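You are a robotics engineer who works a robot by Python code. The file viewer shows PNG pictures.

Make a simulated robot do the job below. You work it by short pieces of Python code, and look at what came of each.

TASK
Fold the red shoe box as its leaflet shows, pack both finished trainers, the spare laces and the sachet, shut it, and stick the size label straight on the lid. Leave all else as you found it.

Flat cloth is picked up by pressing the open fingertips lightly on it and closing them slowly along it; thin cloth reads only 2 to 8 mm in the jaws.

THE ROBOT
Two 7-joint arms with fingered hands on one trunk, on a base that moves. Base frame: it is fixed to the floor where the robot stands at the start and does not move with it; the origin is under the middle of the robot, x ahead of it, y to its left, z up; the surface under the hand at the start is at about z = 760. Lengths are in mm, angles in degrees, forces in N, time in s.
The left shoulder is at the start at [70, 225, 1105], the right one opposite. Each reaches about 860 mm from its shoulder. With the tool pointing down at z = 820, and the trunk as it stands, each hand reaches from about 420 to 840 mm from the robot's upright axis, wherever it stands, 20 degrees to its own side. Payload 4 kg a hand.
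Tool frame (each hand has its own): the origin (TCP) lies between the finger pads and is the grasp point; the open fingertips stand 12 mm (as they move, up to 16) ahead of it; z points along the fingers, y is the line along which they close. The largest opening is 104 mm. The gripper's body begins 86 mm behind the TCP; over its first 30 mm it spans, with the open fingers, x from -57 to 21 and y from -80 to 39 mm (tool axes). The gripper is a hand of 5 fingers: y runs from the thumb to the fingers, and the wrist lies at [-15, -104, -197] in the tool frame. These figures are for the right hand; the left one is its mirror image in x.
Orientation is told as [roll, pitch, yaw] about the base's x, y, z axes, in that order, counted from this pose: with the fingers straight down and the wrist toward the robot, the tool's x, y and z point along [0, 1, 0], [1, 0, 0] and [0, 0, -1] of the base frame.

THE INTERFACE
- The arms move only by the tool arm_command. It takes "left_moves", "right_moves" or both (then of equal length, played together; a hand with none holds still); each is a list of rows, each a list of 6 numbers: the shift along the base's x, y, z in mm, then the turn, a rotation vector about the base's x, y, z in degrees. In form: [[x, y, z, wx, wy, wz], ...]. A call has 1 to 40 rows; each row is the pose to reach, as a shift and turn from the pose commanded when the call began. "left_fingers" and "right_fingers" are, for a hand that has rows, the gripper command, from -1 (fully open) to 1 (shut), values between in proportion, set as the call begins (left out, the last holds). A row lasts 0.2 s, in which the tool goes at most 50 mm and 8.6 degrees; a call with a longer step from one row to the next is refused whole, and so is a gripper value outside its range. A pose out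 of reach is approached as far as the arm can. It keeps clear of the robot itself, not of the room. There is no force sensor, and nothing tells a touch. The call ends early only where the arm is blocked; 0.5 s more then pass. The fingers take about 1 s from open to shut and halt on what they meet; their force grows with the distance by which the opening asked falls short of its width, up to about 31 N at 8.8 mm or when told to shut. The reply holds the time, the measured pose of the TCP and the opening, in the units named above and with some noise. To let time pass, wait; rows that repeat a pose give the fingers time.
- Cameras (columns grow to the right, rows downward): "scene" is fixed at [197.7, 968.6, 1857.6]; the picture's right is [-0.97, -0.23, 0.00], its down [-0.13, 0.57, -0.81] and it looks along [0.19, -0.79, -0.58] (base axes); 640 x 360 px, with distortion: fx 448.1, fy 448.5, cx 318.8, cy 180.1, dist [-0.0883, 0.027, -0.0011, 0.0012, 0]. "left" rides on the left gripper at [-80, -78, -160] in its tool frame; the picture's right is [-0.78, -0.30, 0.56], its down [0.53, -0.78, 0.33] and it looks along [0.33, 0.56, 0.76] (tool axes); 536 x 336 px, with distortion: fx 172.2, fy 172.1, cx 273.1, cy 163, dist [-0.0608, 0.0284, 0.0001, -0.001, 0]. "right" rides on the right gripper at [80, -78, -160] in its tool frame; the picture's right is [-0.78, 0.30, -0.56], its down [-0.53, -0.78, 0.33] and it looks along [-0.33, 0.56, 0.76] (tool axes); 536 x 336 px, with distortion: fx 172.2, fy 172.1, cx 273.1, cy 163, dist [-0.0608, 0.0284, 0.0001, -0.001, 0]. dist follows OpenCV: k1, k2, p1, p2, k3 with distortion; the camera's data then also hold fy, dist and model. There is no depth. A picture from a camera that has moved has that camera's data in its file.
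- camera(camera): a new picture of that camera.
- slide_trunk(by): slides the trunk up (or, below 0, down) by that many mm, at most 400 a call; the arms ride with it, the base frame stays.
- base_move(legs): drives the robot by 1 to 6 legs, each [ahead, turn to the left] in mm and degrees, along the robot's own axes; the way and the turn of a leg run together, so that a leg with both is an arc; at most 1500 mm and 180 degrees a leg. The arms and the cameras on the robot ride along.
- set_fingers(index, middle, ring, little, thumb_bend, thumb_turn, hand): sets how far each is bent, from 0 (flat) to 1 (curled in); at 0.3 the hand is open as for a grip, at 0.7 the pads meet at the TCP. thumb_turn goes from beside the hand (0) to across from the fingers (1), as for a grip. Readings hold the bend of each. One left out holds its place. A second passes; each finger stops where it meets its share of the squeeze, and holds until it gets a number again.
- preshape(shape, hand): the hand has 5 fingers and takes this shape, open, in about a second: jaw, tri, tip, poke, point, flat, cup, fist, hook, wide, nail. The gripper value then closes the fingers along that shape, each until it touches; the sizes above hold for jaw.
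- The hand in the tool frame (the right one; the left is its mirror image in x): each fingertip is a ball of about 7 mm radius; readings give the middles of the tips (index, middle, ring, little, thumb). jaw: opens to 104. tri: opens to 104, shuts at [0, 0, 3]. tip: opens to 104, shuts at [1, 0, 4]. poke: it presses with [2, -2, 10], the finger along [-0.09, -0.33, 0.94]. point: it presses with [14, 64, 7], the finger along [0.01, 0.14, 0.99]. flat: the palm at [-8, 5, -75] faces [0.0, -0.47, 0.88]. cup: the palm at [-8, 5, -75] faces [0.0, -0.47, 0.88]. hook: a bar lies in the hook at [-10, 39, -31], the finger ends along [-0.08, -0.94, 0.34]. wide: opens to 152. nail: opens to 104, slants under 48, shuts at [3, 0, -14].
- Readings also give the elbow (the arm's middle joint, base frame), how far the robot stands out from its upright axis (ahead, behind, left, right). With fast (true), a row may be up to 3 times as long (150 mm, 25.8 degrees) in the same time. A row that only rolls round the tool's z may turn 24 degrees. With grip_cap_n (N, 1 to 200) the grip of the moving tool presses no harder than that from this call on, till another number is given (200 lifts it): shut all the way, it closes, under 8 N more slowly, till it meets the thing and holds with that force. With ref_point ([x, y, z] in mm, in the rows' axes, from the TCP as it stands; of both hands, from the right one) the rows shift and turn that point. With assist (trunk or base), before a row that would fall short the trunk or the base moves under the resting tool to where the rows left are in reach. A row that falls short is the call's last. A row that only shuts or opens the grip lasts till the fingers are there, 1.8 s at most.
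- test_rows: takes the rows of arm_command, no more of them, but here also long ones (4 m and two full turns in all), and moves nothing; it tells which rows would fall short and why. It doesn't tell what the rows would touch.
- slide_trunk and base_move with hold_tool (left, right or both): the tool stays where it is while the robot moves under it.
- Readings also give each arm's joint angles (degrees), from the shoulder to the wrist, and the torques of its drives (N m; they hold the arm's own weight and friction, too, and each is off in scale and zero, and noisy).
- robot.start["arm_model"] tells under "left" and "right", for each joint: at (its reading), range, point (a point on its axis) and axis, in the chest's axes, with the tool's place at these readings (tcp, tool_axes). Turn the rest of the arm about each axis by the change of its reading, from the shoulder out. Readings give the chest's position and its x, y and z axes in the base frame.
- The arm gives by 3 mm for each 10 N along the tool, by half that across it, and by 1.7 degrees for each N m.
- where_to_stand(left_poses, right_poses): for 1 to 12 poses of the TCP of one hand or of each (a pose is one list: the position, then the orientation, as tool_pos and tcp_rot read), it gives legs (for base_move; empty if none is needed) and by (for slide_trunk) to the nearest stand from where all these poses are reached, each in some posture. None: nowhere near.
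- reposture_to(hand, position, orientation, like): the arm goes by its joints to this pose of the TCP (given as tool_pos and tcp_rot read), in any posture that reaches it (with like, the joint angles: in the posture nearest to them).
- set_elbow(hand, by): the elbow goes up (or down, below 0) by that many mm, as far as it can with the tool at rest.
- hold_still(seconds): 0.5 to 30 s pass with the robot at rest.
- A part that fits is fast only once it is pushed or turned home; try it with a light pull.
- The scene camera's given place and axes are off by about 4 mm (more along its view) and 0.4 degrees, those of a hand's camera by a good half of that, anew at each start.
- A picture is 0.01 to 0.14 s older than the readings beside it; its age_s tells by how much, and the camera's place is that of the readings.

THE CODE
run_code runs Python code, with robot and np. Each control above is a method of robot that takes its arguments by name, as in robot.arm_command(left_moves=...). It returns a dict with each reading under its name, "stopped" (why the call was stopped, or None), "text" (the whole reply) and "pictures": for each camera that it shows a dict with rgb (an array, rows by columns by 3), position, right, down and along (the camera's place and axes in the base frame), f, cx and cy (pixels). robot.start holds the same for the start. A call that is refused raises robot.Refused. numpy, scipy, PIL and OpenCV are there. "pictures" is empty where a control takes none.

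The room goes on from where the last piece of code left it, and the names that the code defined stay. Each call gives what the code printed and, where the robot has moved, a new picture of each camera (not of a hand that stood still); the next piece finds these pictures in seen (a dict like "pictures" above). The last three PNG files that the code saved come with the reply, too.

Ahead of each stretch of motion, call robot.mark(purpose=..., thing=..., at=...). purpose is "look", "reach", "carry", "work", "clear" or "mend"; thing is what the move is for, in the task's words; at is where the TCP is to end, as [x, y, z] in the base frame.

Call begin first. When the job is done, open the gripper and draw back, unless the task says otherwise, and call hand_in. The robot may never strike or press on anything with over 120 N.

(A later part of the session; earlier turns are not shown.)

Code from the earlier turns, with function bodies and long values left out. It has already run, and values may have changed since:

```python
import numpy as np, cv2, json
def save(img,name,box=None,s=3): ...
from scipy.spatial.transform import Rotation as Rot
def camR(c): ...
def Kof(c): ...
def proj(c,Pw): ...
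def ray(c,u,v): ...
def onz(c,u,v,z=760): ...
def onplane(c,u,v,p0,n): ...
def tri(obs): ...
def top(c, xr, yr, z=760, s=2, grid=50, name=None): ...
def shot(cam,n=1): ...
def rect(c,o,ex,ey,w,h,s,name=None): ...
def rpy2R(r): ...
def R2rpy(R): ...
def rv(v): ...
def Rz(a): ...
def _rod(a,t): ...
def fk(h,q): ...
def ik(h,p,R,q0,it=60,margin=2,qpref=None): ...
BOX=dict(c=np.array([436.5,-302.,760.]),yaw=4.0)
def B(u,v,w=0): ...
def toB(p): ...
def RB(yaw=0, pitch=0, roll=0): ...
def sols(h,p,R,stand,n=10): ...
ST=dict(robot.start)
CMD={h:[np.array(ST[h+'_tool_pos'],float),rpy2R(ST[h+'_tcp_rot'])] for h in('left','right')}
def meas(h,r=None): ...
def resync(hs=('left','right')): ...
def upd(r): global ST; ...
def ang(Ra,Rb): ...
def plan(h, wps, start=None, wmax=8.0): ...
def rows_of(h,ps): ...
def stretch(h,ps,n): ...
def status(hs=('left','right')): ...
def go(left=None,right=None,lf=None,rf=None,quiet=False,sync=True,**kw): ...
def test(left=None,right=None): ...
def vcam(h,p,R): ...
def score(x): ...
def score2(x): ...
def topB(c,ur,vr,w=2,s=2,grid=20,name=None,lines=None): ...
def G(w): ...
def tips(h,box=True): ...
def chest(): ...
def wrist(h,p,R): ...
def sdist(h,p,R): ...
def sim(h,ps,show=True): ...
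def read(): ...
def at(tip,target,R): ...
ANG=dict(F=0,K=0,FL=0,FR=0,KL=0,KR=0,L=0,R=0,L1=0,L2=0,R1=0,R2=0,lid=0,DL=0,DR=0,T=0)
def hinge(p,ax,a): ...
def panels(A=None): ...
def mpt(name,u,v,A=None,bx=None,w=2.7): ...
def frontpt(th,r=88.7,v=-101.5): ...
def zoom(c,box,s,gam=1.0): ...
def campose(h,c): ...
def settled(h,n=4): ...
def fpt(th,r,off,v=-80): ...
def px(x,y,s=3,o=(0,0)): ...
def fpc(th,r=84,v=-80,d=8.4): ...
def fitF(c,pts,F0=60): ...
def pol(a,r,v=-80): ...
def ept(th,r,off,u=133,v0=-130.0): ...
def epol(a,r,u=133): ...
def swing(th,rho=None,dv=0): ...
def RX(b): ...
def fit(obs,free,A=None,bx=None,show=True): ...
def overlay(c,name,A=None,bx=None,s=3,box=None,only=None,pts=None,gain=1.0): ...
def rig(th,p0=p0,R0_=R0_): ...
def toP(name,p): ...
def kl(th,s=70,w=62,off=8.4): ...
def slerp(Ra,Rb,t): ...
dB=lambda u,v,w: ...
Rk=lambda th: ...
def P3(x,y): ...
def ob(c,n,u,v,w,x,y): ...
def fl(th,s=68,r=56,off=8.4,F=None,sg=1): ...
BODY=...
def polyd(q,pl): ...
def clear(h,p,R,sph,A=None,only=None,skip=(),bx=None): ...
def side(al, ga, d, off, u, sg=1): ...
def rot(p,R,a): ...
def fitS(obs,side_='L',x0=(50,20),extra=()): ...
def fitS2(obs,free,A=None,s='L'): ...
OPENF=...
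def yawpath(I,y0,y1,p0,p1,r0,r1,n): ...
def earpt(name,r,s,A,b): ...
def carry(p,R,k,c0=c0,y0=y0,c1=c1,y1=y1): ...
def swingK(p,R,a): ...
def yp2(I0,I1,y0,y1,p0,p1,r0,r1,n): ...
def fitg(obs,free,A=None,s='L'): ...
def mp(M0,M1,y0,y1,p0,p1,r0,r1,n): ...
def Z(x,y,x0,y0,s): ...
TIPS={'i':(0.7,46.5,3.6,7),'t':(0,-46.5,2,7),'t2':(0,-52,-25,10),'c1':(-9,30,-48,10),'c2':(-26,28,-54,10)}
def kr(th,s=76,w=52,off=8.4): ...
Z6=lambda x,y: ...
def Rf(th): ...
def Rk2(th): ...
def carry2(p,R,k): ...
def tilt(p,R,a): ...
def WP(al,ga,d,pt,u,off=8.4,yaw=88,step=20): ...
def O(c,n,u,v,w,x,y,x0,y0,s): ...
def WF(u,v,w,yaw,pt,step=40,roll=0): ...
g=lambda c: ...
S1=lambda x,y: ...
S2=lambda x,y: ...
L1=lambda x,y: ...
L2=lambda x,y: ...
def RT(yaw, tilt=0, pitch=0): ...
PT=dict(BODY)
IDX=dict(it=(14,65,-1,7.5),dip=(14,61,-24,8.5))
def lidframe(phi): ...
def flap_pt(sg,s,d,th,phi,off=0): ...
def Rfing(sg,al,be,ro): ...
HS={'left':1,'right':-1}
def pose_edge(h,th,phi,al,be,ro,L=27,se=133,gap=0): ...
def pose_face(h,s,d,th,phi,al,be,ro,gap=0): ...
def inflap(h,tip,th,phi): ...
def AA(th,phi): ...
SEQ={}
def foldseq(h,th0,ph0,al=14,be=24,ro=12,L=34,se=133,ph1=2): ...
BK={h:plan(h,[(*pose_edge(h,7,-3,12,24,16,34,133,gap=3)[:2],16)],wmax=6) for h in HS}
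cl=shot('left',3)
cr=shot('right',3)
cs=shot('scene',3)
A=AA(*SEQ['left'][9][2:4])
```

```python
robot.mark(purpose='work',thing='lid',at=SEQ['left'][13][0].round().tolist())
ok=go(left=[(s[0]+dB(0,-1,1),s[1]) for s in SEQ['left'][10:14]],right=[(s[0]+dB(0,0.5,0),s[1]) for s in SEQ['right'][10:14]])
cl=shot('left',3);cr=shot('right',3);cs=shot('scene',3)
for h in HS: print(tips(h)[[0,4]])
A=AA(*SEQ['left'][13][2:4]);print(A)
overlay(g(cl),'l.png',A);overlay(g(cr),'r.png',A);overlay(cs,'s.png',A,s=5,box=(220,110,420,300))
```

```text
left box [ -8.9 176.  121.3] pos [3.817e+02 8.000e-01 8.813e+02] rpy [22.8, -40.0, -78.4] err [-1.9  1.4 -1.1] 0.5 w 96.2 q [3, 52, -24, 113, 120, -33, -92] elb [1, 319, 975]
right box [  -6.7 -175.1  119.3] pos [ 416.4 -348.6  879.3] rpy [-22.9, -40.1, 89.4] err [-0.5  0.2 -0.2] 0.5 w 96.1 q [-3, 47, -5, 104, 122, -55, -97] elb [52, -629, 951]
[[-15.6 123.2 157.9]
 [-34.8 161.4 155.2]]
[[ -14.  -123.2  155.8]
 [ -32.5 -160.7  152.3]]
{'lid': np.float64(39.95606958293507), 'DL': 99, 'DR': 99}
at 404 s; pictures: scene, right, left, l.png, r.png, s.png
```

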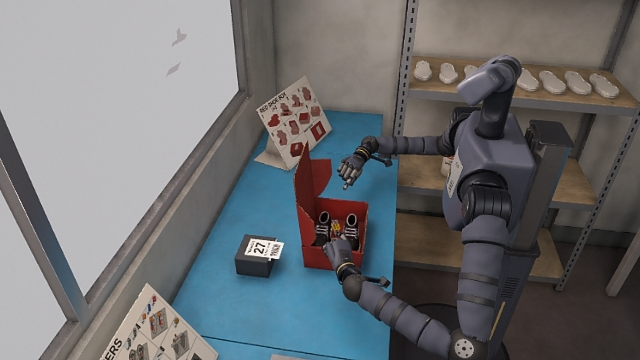

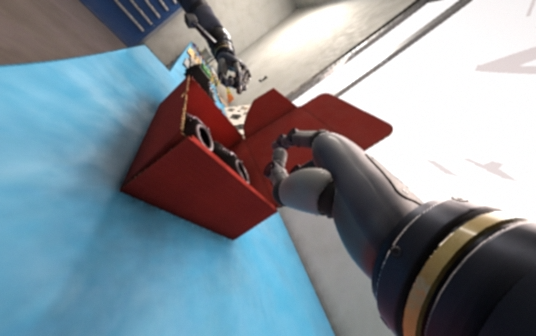

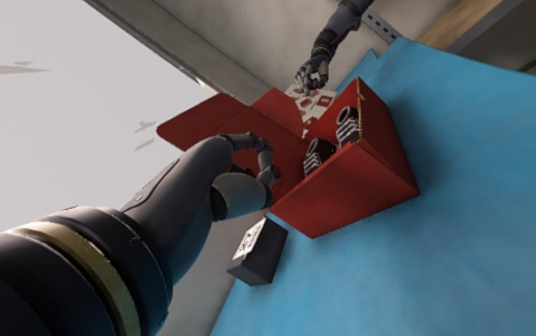

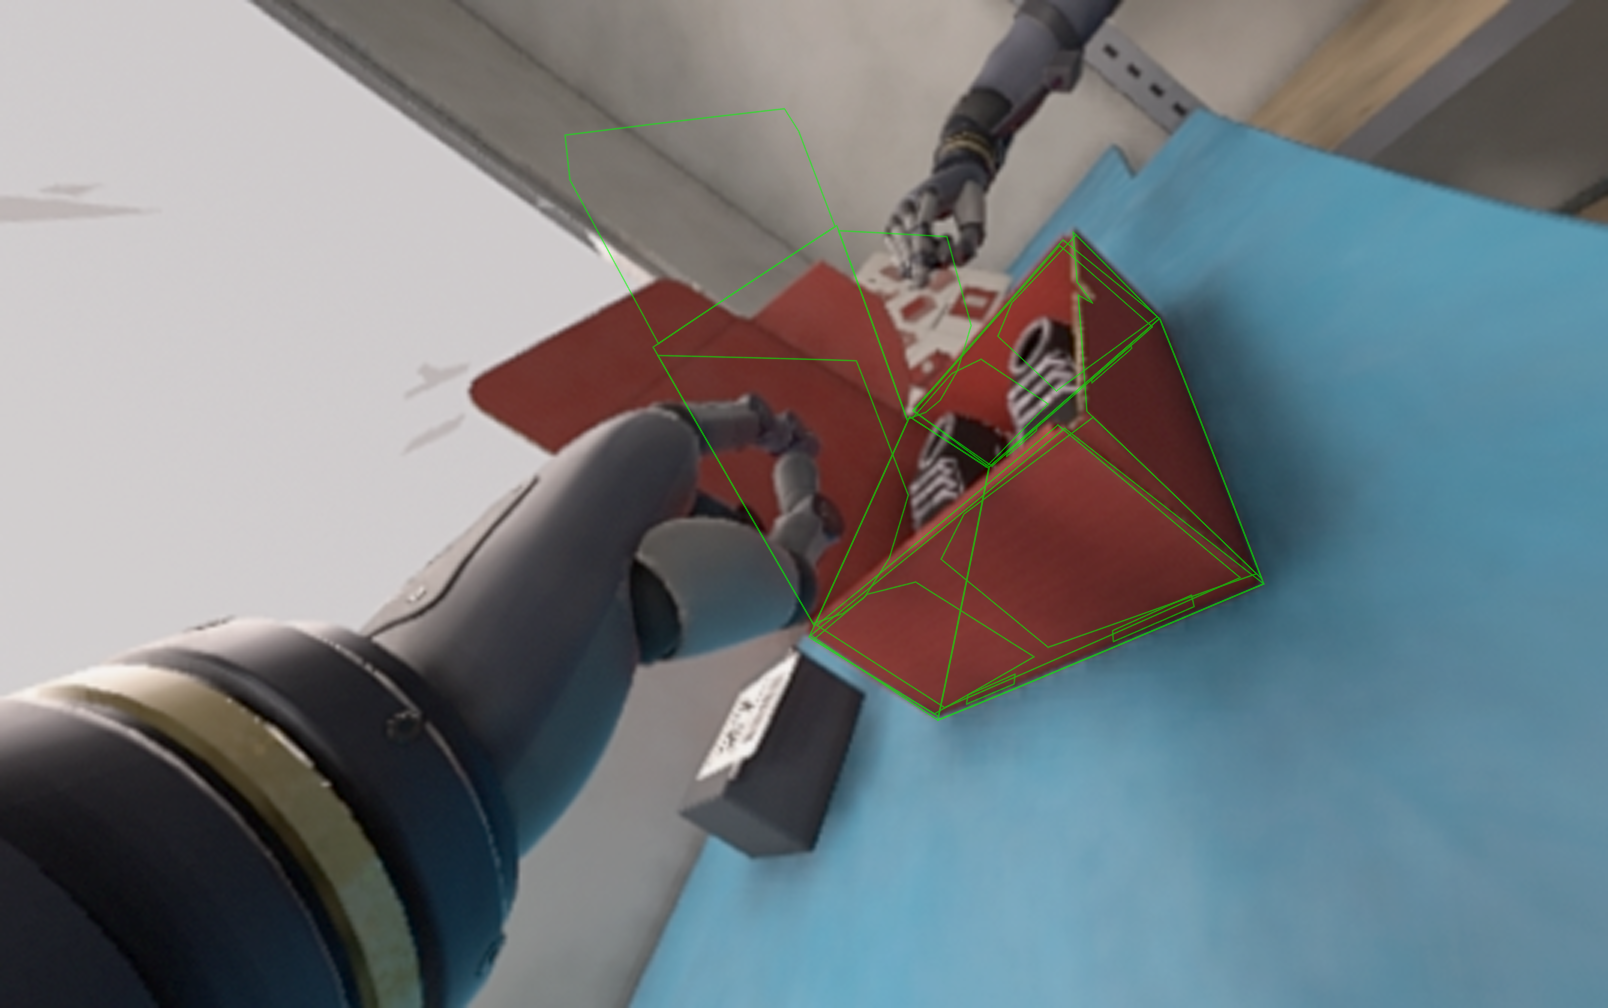

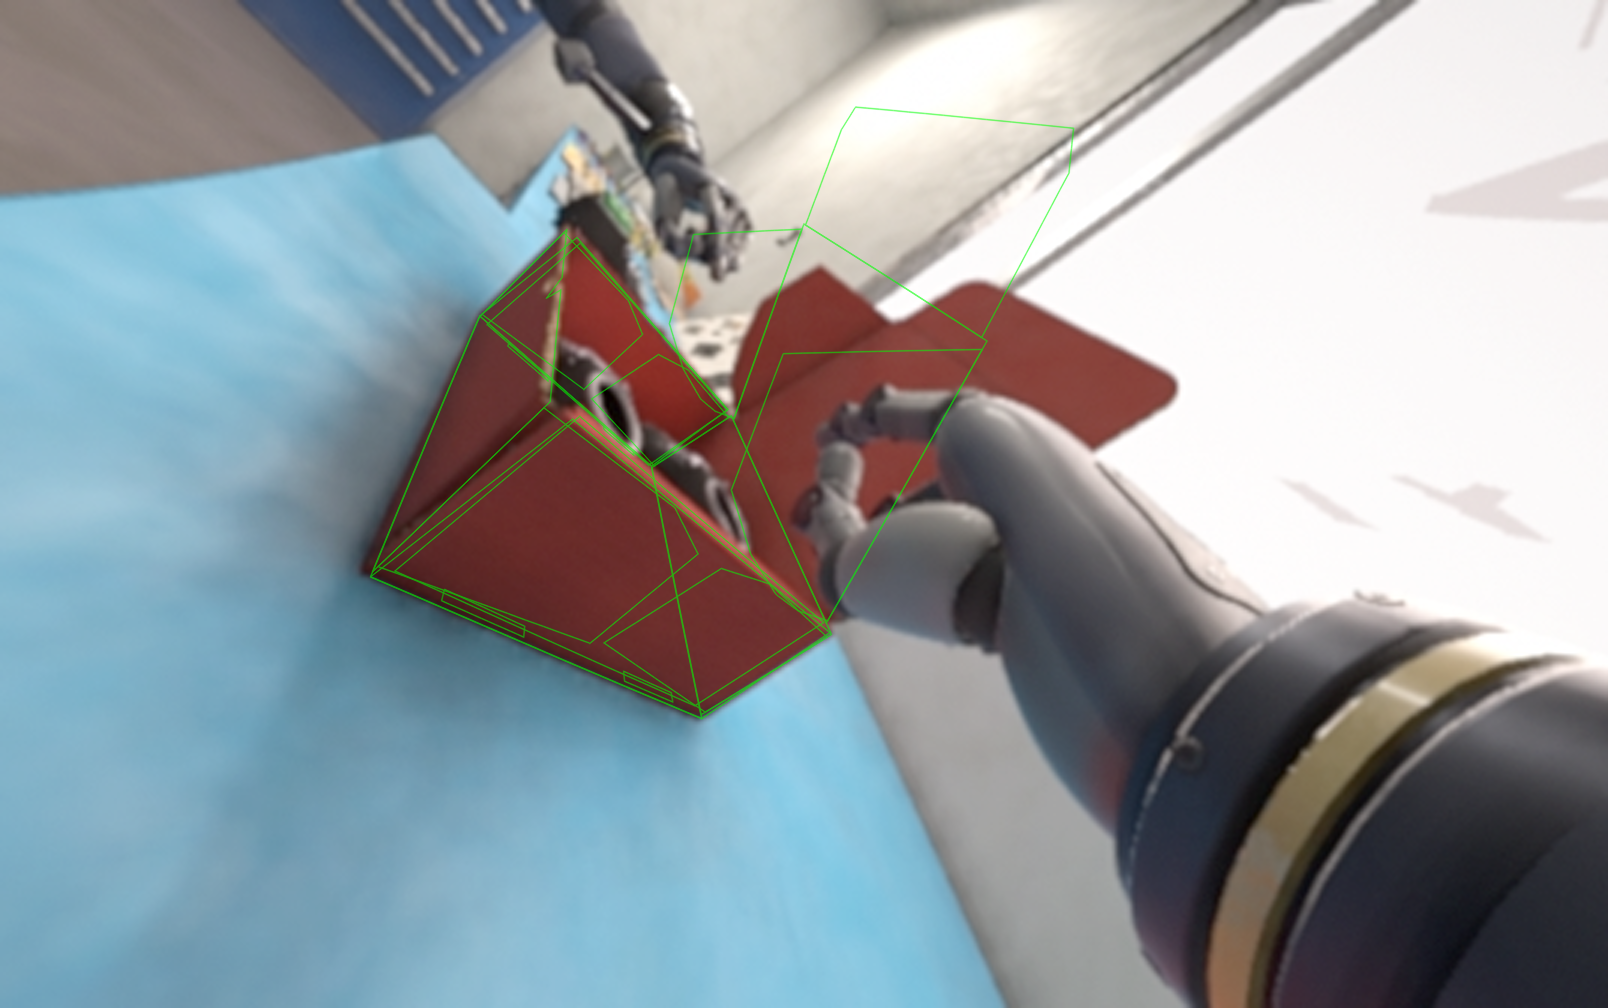

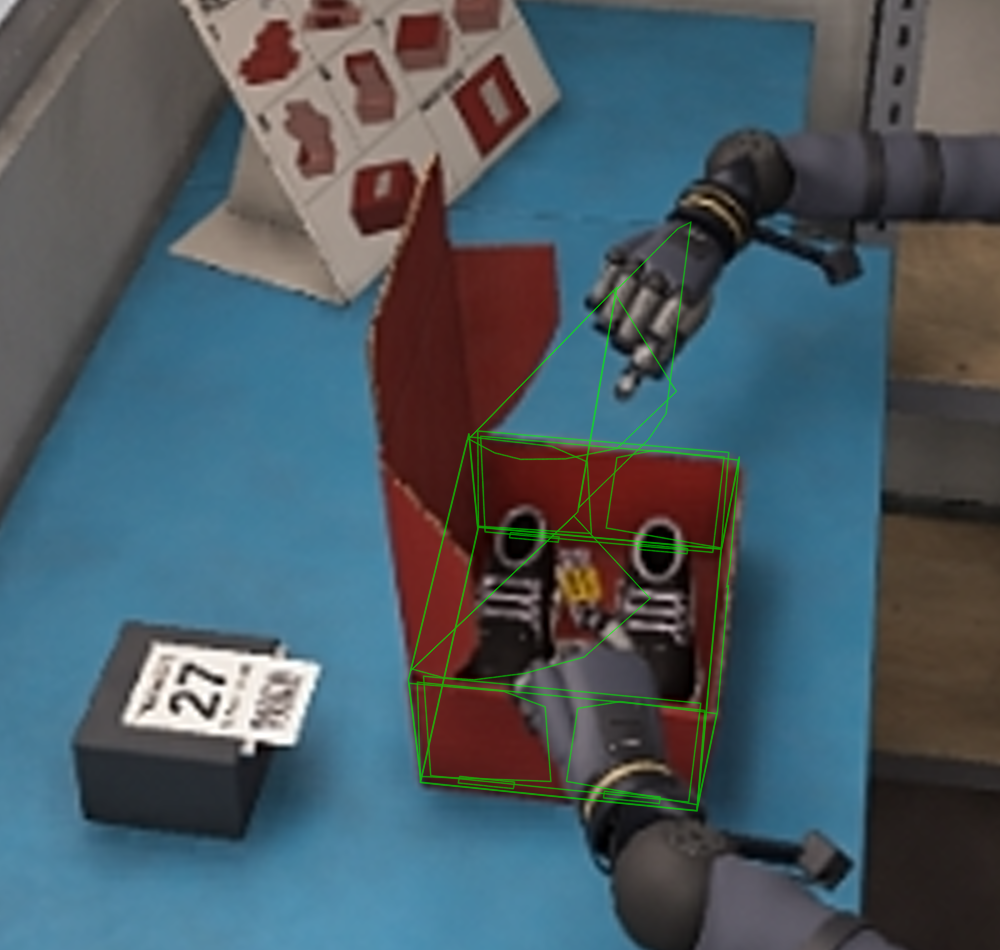

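```python
obs=[ob(cl,'base',93.4,134.4,0,940,716),ob(cl,'base',-93.4,134.4,0,1261,581),ob(cl,'base',-93.4,-134.4,0,1158,320),ob(cl,'DR',328,-204,1.4,822,262),ob(cl,'lid',362,-124,2.8,745,319),
ob(cr,'base',93.4,-134.4,0,700,718),ob(cr,'base',-93.4,-134.4,0,363,571),ob(cr,'base',-93.4,134.4,0,480,316),ob(cr,'DL',328,204,1.4,821,266),ob(cr,'lid',362,124,2.8,895,323),
O(cs,'DR',328,-204,1.4,554,245,220,110,5),O(cs,'DL',328,204,1.4,470,560,220,110,5),O(cs,'lid',362,124,1.4,385,466,220,110,5)]
A1,b1=fit(obs,['u','v','yaw','lid','DL','DR'])
BOX.update(b1);ANG.update(A1)
print(OPENF,TIPS)
for h in HS:
    p,R=meas(h);print(clear(h,p,R,PT),clear(h,p,R,OPENF))
overlay(g(cl),'l.png');overlay(g(cr),'r.png')
```

```text
{'u': 0.8, 'v': -0.3, 'yaw': -0.3, 'lid': -1.0, 'DL': 47.6, 'DR': 58.2} c [ 407.7 -173.8  760. ] yaw 5.0 res [-1.3  2.4  2.2  2.7  1.3 -0.9 -0.3 -1.1  0.3 -0.6  0.6  1.8 -0.2  2.9
 -0.6  0.  -0.5 -0.3  0.1 -1.7  0.  -0.9 -0.7 -0.8 -1.9 -2.9]
{'f1': (9, 57, -18, 8), 'f2': (-10, 58, -18, 8), 'f3': (-28, 58, -22, 8), 'q1': (10, 52, -42, 9), 'q2': (-9, 53, -44, 9), 'q3': (-27, 52, -48, 9), 'f4': (-43, 57, -19, 7), 't1': (0, -20, -22, 9)} {'i': (0.7, 46.5, 3.6, 7), 't': (0, -46.5, 2, 7), 't2': (0, -52, -25, 10), 'c1': (-9, 30, -48, 10), 'c2': (-26, 28, -54, 10)}
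(38, 'p4', 'DL') (20, 'f4', 'DL')
(31, 'p3', 'DR') (4, 'f4', 'DR')
at 404 s; pictures: l.png, r.png
```

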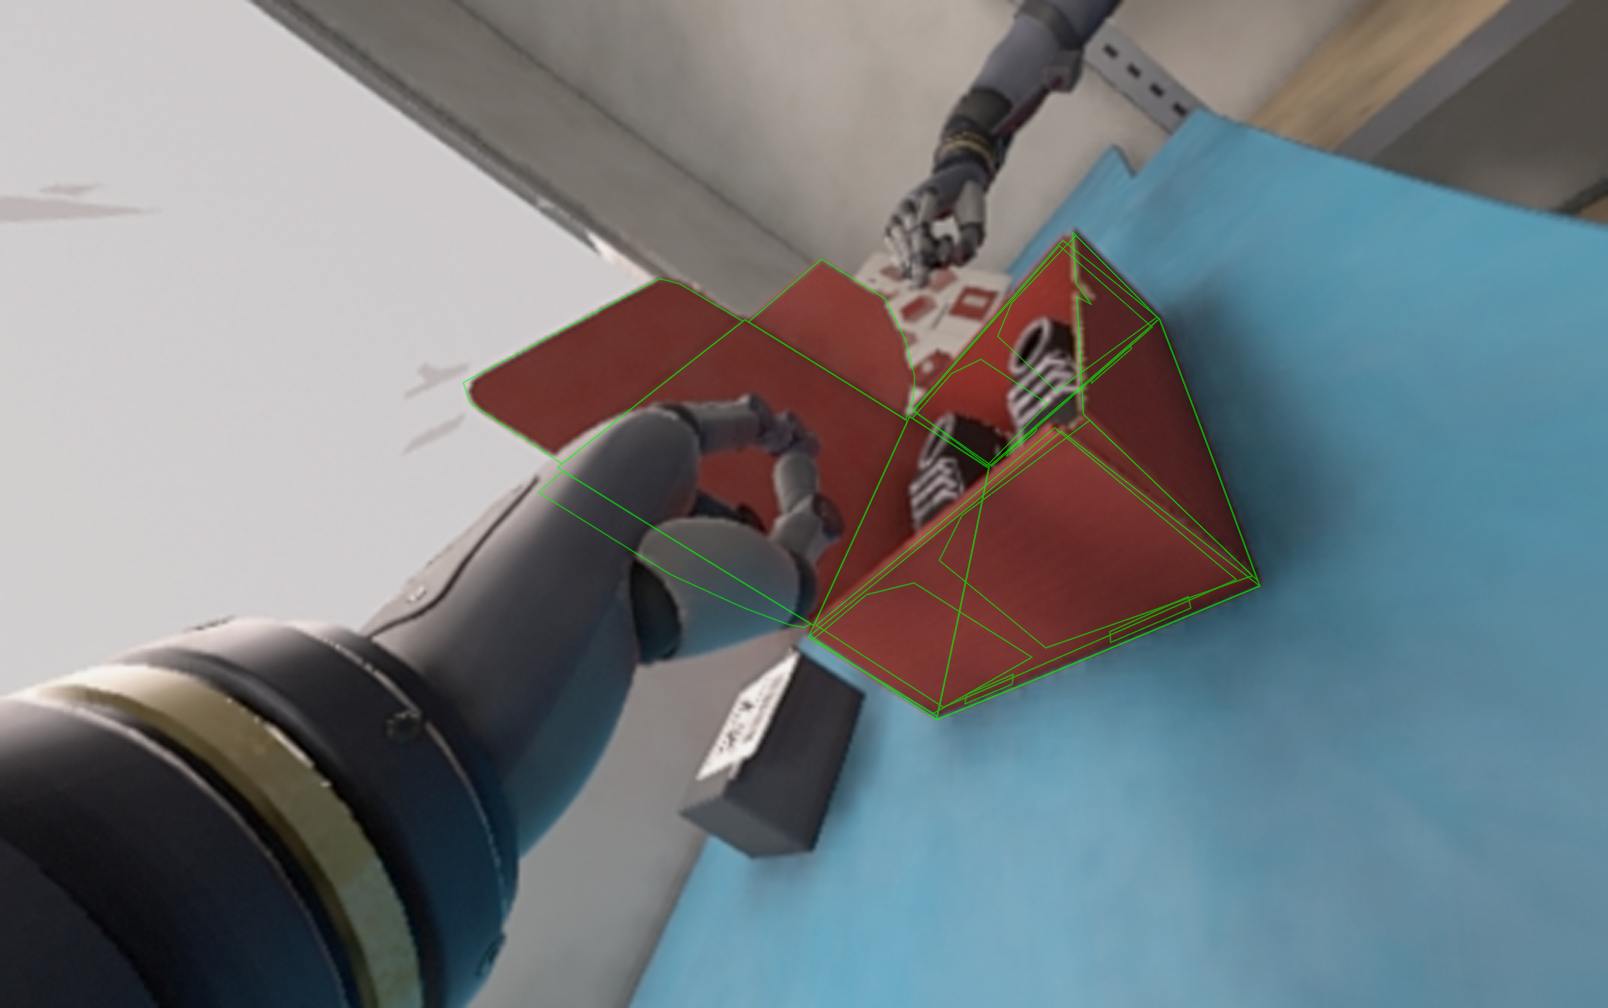

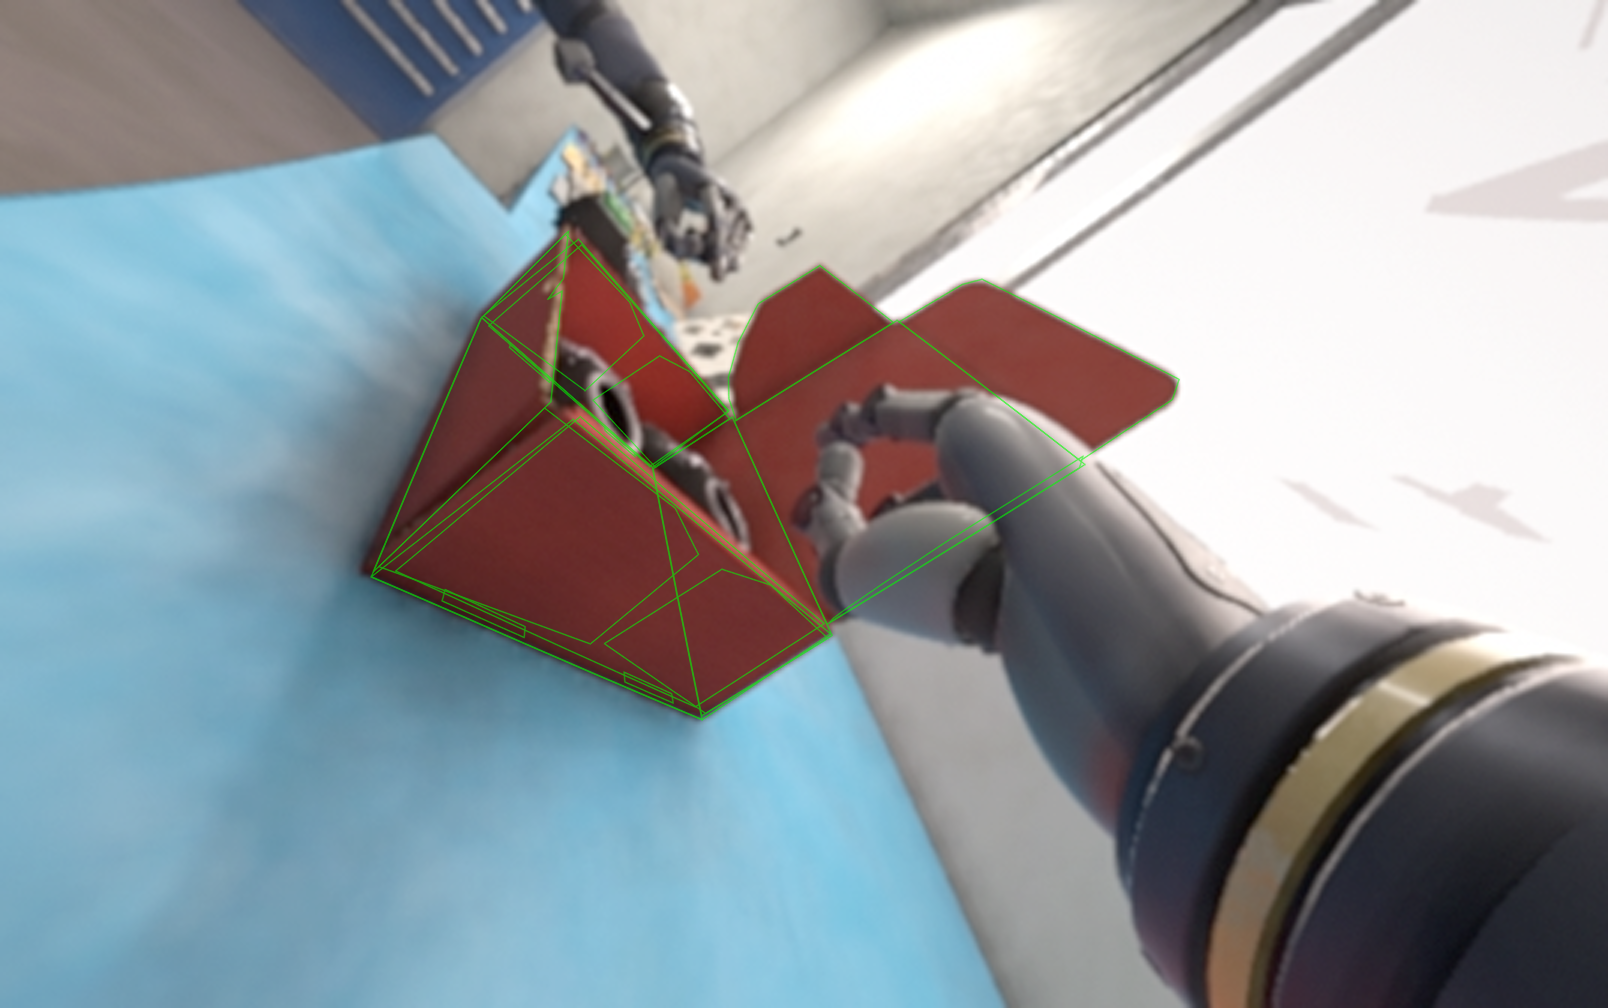

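```python
def JAW(w):
    k=w/104;y=w/2+7;d={n:BODY[n] for n in BODY if n!='tm'}
    for n,x,dz in(('i',6,0),('m',-11,1),('r',-28,-3)):
        d[n+'t']=(x,y,3+dz+2*np.sin(np.pi*k),7);d[n+'d']=(x+2,20+37*k,-14-4*k+dz,8);d[n+'p']=(x+3,29+23*k,-36-6*k+dz,9.5)
    d['lt']=(-43,10+47*k,-12-7*k,7);d['lp']=(-45,27+20*k,-50-5*k,9)
    d['tt']=(0,-y-1,2.5,7);d['ti']=(0,-18-42*k,-22,9.5);d['tm']=(2,-33-24*k,-55,15)
    return d
def sub(d,ks,inv=False): return {k:v for k,v in d.items() if (k in ks)!=inv}
def tuck_pt(d,v,th,phi,off=0):
    M=panels({'lid':phi+90-ANG['K'],'T':th})['T'][0];return (M@np.array([362+d,v,1.4-off,1]))[:3]
PH=ANG['lid']+ANG['K']-90;print(PH)
ET=np.array([-10,48.5,-20]);TM=np.array([-11,59,4.])
TS=[]
for th,phi in[(0,PH),(9,PH+1.5),(20,PH+3),(32,PH+3),(44,PH+3),(56,PH+3),(66,PH+3)]:
    R=RB(6,62,0);TS.append((at(ET,B(*tuck_pt(82,-35,th,phi)),R),R,th,phi))
p,R,th,phi=TS[-1];M=panels({'lid':phi+90-ANG['K'],'T':th})['T'][0];q=np.linalg.inv(M)@np.r_[toB(p+R@TM),1];print('tip in tuck',q[0]-362,q[1],1.4-q[2])
dT=q[0]-362
for th,pt in[(78,58),(90,54),(100,50)]:
    R=RB(6,pt,0);TS.append((at(TM,B(*tuck_pt(dT,q[1],th,phi,8.6)),R),R,th,phi))
J=JAW(104);FI=('it','mt','rt','id','md','rd')
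for p,R,th,phi in TS:
    A={'lid':phi+90-ANG['K'],'T':th};print(th,toB(p).round(),clear('right',p,R,sub(J,FI),A),clear('right',p,R,sub(J,FI,True),A),round(sdist('right',p,R)))
def Rcorner(sg,roll,tau=20):
    o=np.array([np.cos(np.radians(roll)),0,np.sin(np.radians(roll))]);i=np.array([0,-sg,0.]);c,s=np.cos(np.radians(tau)),np.sin(np.radians(tau))
    y=o*c+i*s;z=i*c-o*s;return Rz(BOX['yaw'])@np.c_[np.cross(y,z),y,z]
WC=60;JC=JAW(WC)
def tipc(h,k): x,y,z,_=JC[k];return np.array([x if h=='right' else -x,y,z])
def inlid(P,phi):
    A_,es,en=lidframe(phi);q=toB(P)-A_;return np.array([q@es,q[1],-q@en])
def cornerseq(h):
    sg=HS[h];out=[];th0=ANG['DL' if sg>0 else 'DR']
    for k,phi in[(0,PH),(.25,PH+2),(.5,PH+4),(.75,PH+5),(1,PH+6)]:
        th=th0+(99-th0)*k;R=Rcorner(sg,phi+22);out.append((at(tipc(h,'tt'),B(*flap_pt(sg,134,55,th,phi,8.6)),R),R,th,phi))
    s0=inlid(out[-1][0]+out[-1][1]@tipc(h,'it'),phi);print(h,'index in lid',s0.round(1))
    for phi,ds,ra,th in[(8,-4,21,99),(16,-8,20,99),(24,-11,19,99),(32,-13,18,98),(40,-14,17,97),(47,-14,16,96),(53,-14,15,95),(58,-14,14,94)]:
        R=Rcorner(sg,phi+ra);A_,es,en=lidframe(phi)
        p=at(tipc(h,'it'),B(*(A_+es*(s0[0]+ds)-en*8.6+[0,s0[1],0])),R)
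        for _ in range(2):
            o_=inflap(h,toB(p+R@tipc(h,'tt')),th,phi)[2];p=p+dB(0,sg*(8.6-o_),0)
        out.append((p,R,th,phi))
    return out
CS={h:cornerseq(h) for h in HS}
for h in HS:
    for p,R,th,phi in CS[h]:
        A={**AA(th,phi),'T':50};print(round(th),round(phi),'thumb',inflap(h,toB(p+R@tipc(h,'tt')),th,phi).round(),toB(p+R@tipc(h,'tt')).round(),'idx',inlid(p+R@tipc(h,'it'),phi).round(),clear(h,p,R,sub(JC,('tt','it'),True),A),wrist(h,p,R).round())
    sim(h,[s[:2] for s in CS[h]])
```

```text
-4.920125715518537
tip in tuck 57.66941959941278 -33.26421819414856 9.605202699216443
0 [115. -26. 300.] (-3, 'id', 'T') (2, 'lt', 'T') 337
9 [ 95. -26. 300.] (-3, 'id', 'T') (2, 'lt', 'T') 320
20 [ 73. -26. 297.] (-2, 'id', 'T') (2, 'lt', 'T') 303
32 [ 57. -26. 290.] (-2, 'id', 'T') (2, 'lt', 'T') 293
44 [ 43. -26. 280.] (-2, 'id', 'T') (3, 'lt', 'T') 286
56 [ 32. -26. 267.] (-2, 'id', 'T') (2, 'lt', 'T') 284
66 [ 24. -26. 255.] (-2, 'id', 'T') (2, 'lt', 'T') 286
78 [ 15. -26. 245.] (0, 'it', 'T') (6, 'lt', 'T') 276
90 [  8. -26. 236.] (0, 'mt', 'T') (12, 'lt', 'T') 268
100 [  4. -27. 229.] (0, 'mt', 'T') (16, 'lt', 'T') 263
left index in lid [165.7  93.9   6.7]
right index in lid [165.7 -93.9   6.7]
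48 -5 thumb [134.  55.   9.] [ 75. 165. 229.] idx [166. 138.  28.] (19, 'ti', 'DL') [459. 208. 976.]
60 -3 thumb [134.  55.   9.] [ 62. 157. 228.] idx [166. 129.  19.] (17, 'mt', 'lid') [447. 198. 976.]
73 -1 thumb [134.  55.   9.] [ 50. 146. 227.] idx [166. 118.  12.] (10, 'mt', 'lid') [437. 187. 975.]
86 0 thumb [134.  55.   9.] [ 44. 134. 226.] idx [166. 106.   8.] (6, 'mt', 'lid') [432. 174. 974.]
99 1 thumb [134.  55.   9.] [ 40. 122. 225.] idx [166.  94.   7.] (4, 'mt', 'lid') [430. 162. 974.]
99 8 thumb [131.  54.   9.] [ 26. 122. 214.] idx [162.  94.   9.] (6, 'mt', 'lid') [417. 161. 964.]
99 16 thumb [128.  54.   9.] [ 10. 122. 200.] idx [158.  94.   9.] (6, 'mt', 'lid') [402. 159. 952.]
99 24 thumb [126.  55.   9.] [ -4. 122. 185.] idx [155.  94.   9.] (5, 'mt', 'lid') [389. 158. 938.]
98 32 thumb [125.  55.   9.] [-15. 123. 169.] idx [153.  95.   9.] (5, 'mt', 'lid') [378. 158. 924.]
97 40 thumb [126.  56.   9.] [-26. 124. 152.] idx [152.  96.   9.] (5, 'mt', 'lid') [369. 158. 909.]
96 47 thumb [127.  56.   9.] [-33. 125. 137.] idx [152.  97.   9.] (5, 'mt', 'lid') [361. 158. 896.]
95 53 thumb [128.  57.   9.] [-38. 126. 123.] idx [152.  98.   9.] (4, 'mt', 'lid') [356. 159. 883.]
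94 58 thumb [129.  57.   9.] [-42. 127. 112.] idx [152.  99.   9.] (4, 'mt', 'lid') [353. 160. 873.]
(530, 0, [40, 40, -42, 76, 149, -53, -20], [157, 276, 988])
(516, 0, [38, 41, -41, 80, 148, -51, -21], [147, 278, 983])
(505, 0, [36, 41, -40, 83, 148, -49, -23], [141, 279, 978])
(498, 0, [35, 40, -41, 85, 147, -47, -24], [139, 276, 975])
(493, 0, [35, 39, -41, 87, 147, -45, -25], [140, 272, 971])
(486, 0, [31, 39, -38, 89, 147, -46, -31], [127, 271, 961])
(479, 0, [27, 39, -35, 91, 146, -48, -40], [111, 268, 950])
(474, 0, [23, 38, -33, 92, 146, -50, -48], [97, 263, 939])
(472, 0, [19, 37, -30, 92, 145, -53, -56], [84, 258, 929])
(473, 0, [16, 35, -28, 92, 145, -57, -64], [72, 251, 920])
(475, 0, [14, 34, -27, 92, 144, -60, -71], [64, 245, 913])
(479, 0, [12, 33, -25, 91, 144, -63, -77], [57, 240, 908])
(483, 0, [11, 32, -25, 89, 143, -65, -82], [53, 236, 904])
(483, 0, [11, 32, -25, 89, 143, -65, -82], [53, 236, 904])
58 -5 thumb [134.  55.   9.] [  68. -158.  229.] idx [ 166. -130.   20.] (19, 'mt', 'DR') [ 518. -534.  977.]
68 -3 thumb [134.  55.   9.] [  57. -150.  228.] idx [ 166. -122.   14.] (12, 'mt', 'lid') [ 507. -527.  976.]
79 -1 thumb [134.  55.   9.] [  48. -141.  227.] idx [ 166. -113.   10.] (8, 'mt', 'lid') [ 497. -519.  975.]
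89 0 thumb [134.  55.   9.] [  43. -132.  226.] idx [ 166. -104.    8.] (5, 'mt', 'lid') [ 492. -510.  974.]
99 1 thumb [134.  55.   9.] [  40. -122.  225.] idx [166. -94.   7.] (4, 'mt', 'lid') [ 488. -500.  974.]
99 8 thumb [131.  54.   9.] [  26. -122.  214.] idx [162. -94.   9.] (6, 'mt', 'lid') [ 475. -502.  964.]
99 16 thumb [128.  54.   9.] [  10. -122.  200.] idx [158. -94.   9.] (6, 'mt', 'lid') [ 461. -503.  952.]
99 24 thumb [126.  55.   9.] [  -4. -122.  185.] idx [155. -94.   9.] (5, 'mt', 'lid') [ 448. -504.  938.]
98 32 thumb [125.  55.   9.] [ -15. -123.  169.] idx [153. -95.   9.] (5, 'mt', 'lid') [ 437. -506.  924.]
97 40 thumb [126.  56.   9.] [ -26. -124.  152.] idx [152. -96.   9.] (5, 'mt', 'lid') [ 427. -507.  909.]
96 47 thumb [127.  56.   9.] [ -33. -125.  137.] idx [152. -97.   9.] (5, 'mt', 'lid') [ 420. -509.  896.]
95 53 thumb [128.  57.   9.] [ -38. -126.  123.] idx [152. -98.   9.] (4, 'mt', 'lid') [ 415. -510.  883.]
94 58 thumb [129.  57.   9.] [ -42. -127.  112.] idx [152. -99.   9.] (4, 'mt', 'lid') [ 412. -512.  873.]
(552, 0, [37, 40, -30, 68, 143, -68, -17], [210, -579, 984])
(541, 0, [35, 41, -30, 72, 144, -66, -19], [201, -583, 979])
(531, 0, [33, 41, -29, 75, 144, -64, -20], [194, -584, 974])
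(524, 0, [32, 41, -29, 78, 143, -63, -21], [190, -584, 971])
(519, 0, [31, 40, -29, 79, 143, -61, -22], [188, -582, 968])
(512, 0, [28, 40, -26, 81, 143, -62, -28], [176, -583, 959])
(505, 0, [24, 40, -23, 83, 144, -64, -36], [160, -582, 949])
(500, 0, [20, 39, -21, 85, 144, -66, -44], [147, -580, 940])
(499, 0, [17, 38, -19, 85, 144, -69, -52], [134, -577, 931])
(499, 0, [14, 37, -17, 85, 143, -72, -60], [124, -572, 924])
(501, 0, [12, 35, -15, 84, 143, -75, -67], [116, -568, 918])
(505, 0, [11, 34, -14, 83, 142, -78, -73], [111, -563, 913])
(509, 0, [10, 34, -14, 82, 142, -80, -78], [107, -560, 909])
(509, 0, [10, 34, -14, 82, 142, -80, -78], [107, -560, 909])
at 404 s; pictures: none, as the robot has not moved
```

```python
TS=[(p+dB(0,30,0),R,th,phi) for p,R,th,phi in TS]
def mid(R0,R1,k): return Rot.from_rotvec(Rot.from_matrix(R1@R0.T).as_rotvec()*k).as_matrix()@R0
pR,RR=TS[0][0]+dB(-62,0,16),TS[0][1]
pL,RL=CS['left'][0][0]+dB(0,34,0),CS['left'][0][1]
ar=plan('right',[(B(-15,-120,215),mid(CMD['right'][1],RR,.5),45),(pR,RR,45)])
al=plan('left',[(B(15,228,190),mid(CMD['left'][1],RL,.55),40),(pL,RL,35)])
print(len(ar),len(al),toB(pL).round(),toB(pR).round())
print([clear('right',p,R,{**PT,**IDX})[0] for p,R in ar],clear('right',pR,RR,JAW(104)),clear('right',pR,RR,JAW(10)))
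print([clear('left',p,R,{**PT,**IDX})[0] for p,R in al],clear('left',pL,RL,JAW(104)),clear('left',pL,RL,JAW(10)))
a2=plan('right',[(TS[0][0]+dB(-5,0,14),RR,35),(TS[0][0]+dB(0,0,3),RR,12)],start=(pR,RR))
print([clear('right',p,R,JAW(104)) for p,R in a2])
test(left=al,right=ar);test(right=ar+a2+[s[:2] for s in TS]);
sim('right',ar+a2+[s[:2] for s in TS]);
```

```text
10 13 [110. 189. 239.] [ 53.   4. 316.]
[32, 36, 41, 48, 59, 60, 74, 60, 46, 36] (30, 'mt', 'T') (46, 'mt', 'T')
[32, 31, 34, 26, 15, 7, 8, 9, 20, 30, 41, 50, 60] (22, 'tt', 'DL') (34, 'tt', 'DL')
[(6, 'mt', 'T'), (10, 'md', 'T'), (5, 'md', 'T'), (0, 'id', 'T')]
every row is in reach
left fingertips at the last pose, as now bent (base frame): [[555.0, 7.0, 1029.0], [511.0, 81.0, 994.0], [515.0, 87.0, 978.0], [519.0, 91.0, 967.0], [531.0, 41.0, 1027.0]]
right fingertips at the last pose, as now bent (base frame): [[484.0, -146.0, 1132.0], [407.0, -185.0, 1096.0], [404.0, -201.0, 1097.0], [402.0, -214.0, 1098.0], [445.0, -149.0, 1116.0]]
every row is in reach
right fingertips at the last pose, as now bent (base frame): [[447.0, -149.0, 1037.0], [364.0, -190.0, 1019.0], [361.0, -205.0, 1022.0], [360.0, -218.0, 1024.0], [405.0, -153.0, 1030.0]]
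(398, 0, [-7, 47, -2, 111, 120, -46, -92], [33, -629, 954])
(312, 0, [-16, 53, -6, 129, 106, -12, -71], [8, -650, 979])
(259, 0, [19, 56, -49, 140, 142, 40, -104], [119, -647, 999])
(292, 0, [31, 23, -56, 133, 138, 71, -122], [201, -486, 917])
(344, 0, [35, 22, -53, 122, 142, 64, -118], [220, -482, 930])
(332, 0, [32, 23, -54, 125, 139, 65, -118], [209, -486, 923])
(300, 0, [25, 24, -58, 132, 131, 68, -117], [175, -497, 906])
(289, 0, [20, 25, -61, 134, 129, 70, -117], [149, -504, 896])
(277, 0, [20, 24, -60, 136, 137, 75, -122], [149, -498, 894])
at 404 s; pictures: scene
```

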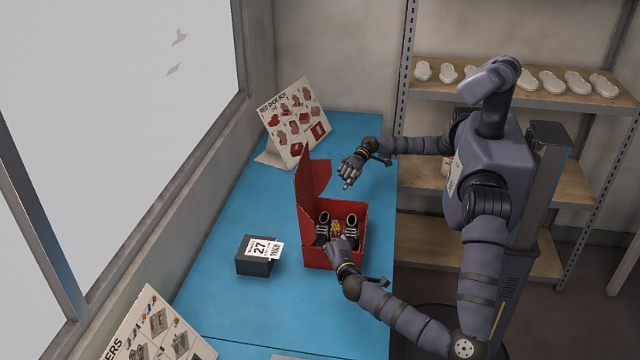

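```python
pR=TS[0][0]+dB(-58,0,20)
ar=plan('right',[(B(5,-105,215),mid(CMD['right'][1],RR,.5),45),(pR,RR,45)])
al=plan('left',[(B(25,250,195),mid(CMD['left'][1],RL,.55),40),(pL,RL,35)])
c1=[clear('right',p,R,{**PT,**IDX})[0] for p,R in ar];c2=[clear('left',p,R,{**PT,**IDX})[0] for p,R in al];print(c1,c2,clear('right',pR,RR,JAW(104)),[round(sdist('right',p,R)) for p,R in ar])
assert min(c1+c2)>12
robot.mark(purpose='reach',thing='tuck of the lid',at=pR.round().tolist())
ok=go(left=al,right=ar)
assert ok
for h in HS: upd(robot.preshape(shape='jaw',hand=h));print(h,ST[h+'_fingertips'])
cl=shot('left',3);cr=shot('right',3);cs=shot('scene',3)
overlay(g(cl),'l.png');overlay(g(cr),'r.png');overlay(cs,'s.png',s=5,box=(220,110,420,300))
```

```text
[27, 27, 27, 32, 41, 53, 60, 50, 39, 35] [33, 34, 29, 17, 10, 16, 29, 29, 36, 42, 48, 54, 60] (28, 'mt', 'T') [400, 373, 346, 320, 296, 280, 270, 269, 277, 294]
Traceback (most recent call last):
  File "code256", line 5, in <module>
    assert min(c1+c2)>12
           ^^^^^^^^^^^^^
AssertionError
at 404 s; pictures: none, as the robot has not moved
```

```python
al=plan('left',[(B(12,258,190),mid(CMD['left'][1],RL,.55),40),(pL,RL,35)])
c2=[clear('left',p,R,{**PT,**IDX})[0] for p,R in al];print(c2)
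assert min(c1+c2)>14
robot.mark(purpose='reach',thing='tuck of the lid',at=pR.round().tolist())
ok=go(left=al,right=ar)
assert ok
for h in HS: upd(robot.preshape(shape='jaw',hand=h));print(h,ST[h+'_fingertips'])
cl=shot('left',3);cr=shot('right',3);cs=shot('scene',3)
overlay(g(cl),'l.png');overlay(g(cr),'r.png');overlay(cs,'s.png',s=5,box=(220,110,420,300))
```

```text
[35, 38, 33, 24, 21, 27, 38, 30, 34, 41, 48, 54, 60]
left box [110.3 190.1 236.8] pos [500.8  25.2 996.8] rpy [-84.0, -15.9, -15.5] err [ 0.2  1.2 -2.6] 0.3 w 96.2 q [36, 38, -31, 73, 141, -61, -16] elb [144, 267, 972]
right box [ 55.6   5.4 320.2] pos [ 462.6 -163.5 1080.2] rpy [-0.2, -62.1, 11.4] err [-0.9  1.   0.2] 0.2 w 96.1 q [34, 24, -58, 133, 140, 73, -120] elb [215, -496, 929]
left [[-6.7, 58.4, 3.0], [12.0, 51.7, 4.5], [27.0, 50.0, 2.7], [44.7, 46.6, -14.9], [-2.2, -56.4, 2.9]]
right [[5.6, 59.5, 1.8], [-11.8, 49.9, 4.9], [-28.6, 49.3, 1.0], [-43.5, 48.2, -14.8], [1.1, -54.3, 2.7]]
at 412 s; pictures: scene, right, left, l.png, r.png, s.png
```

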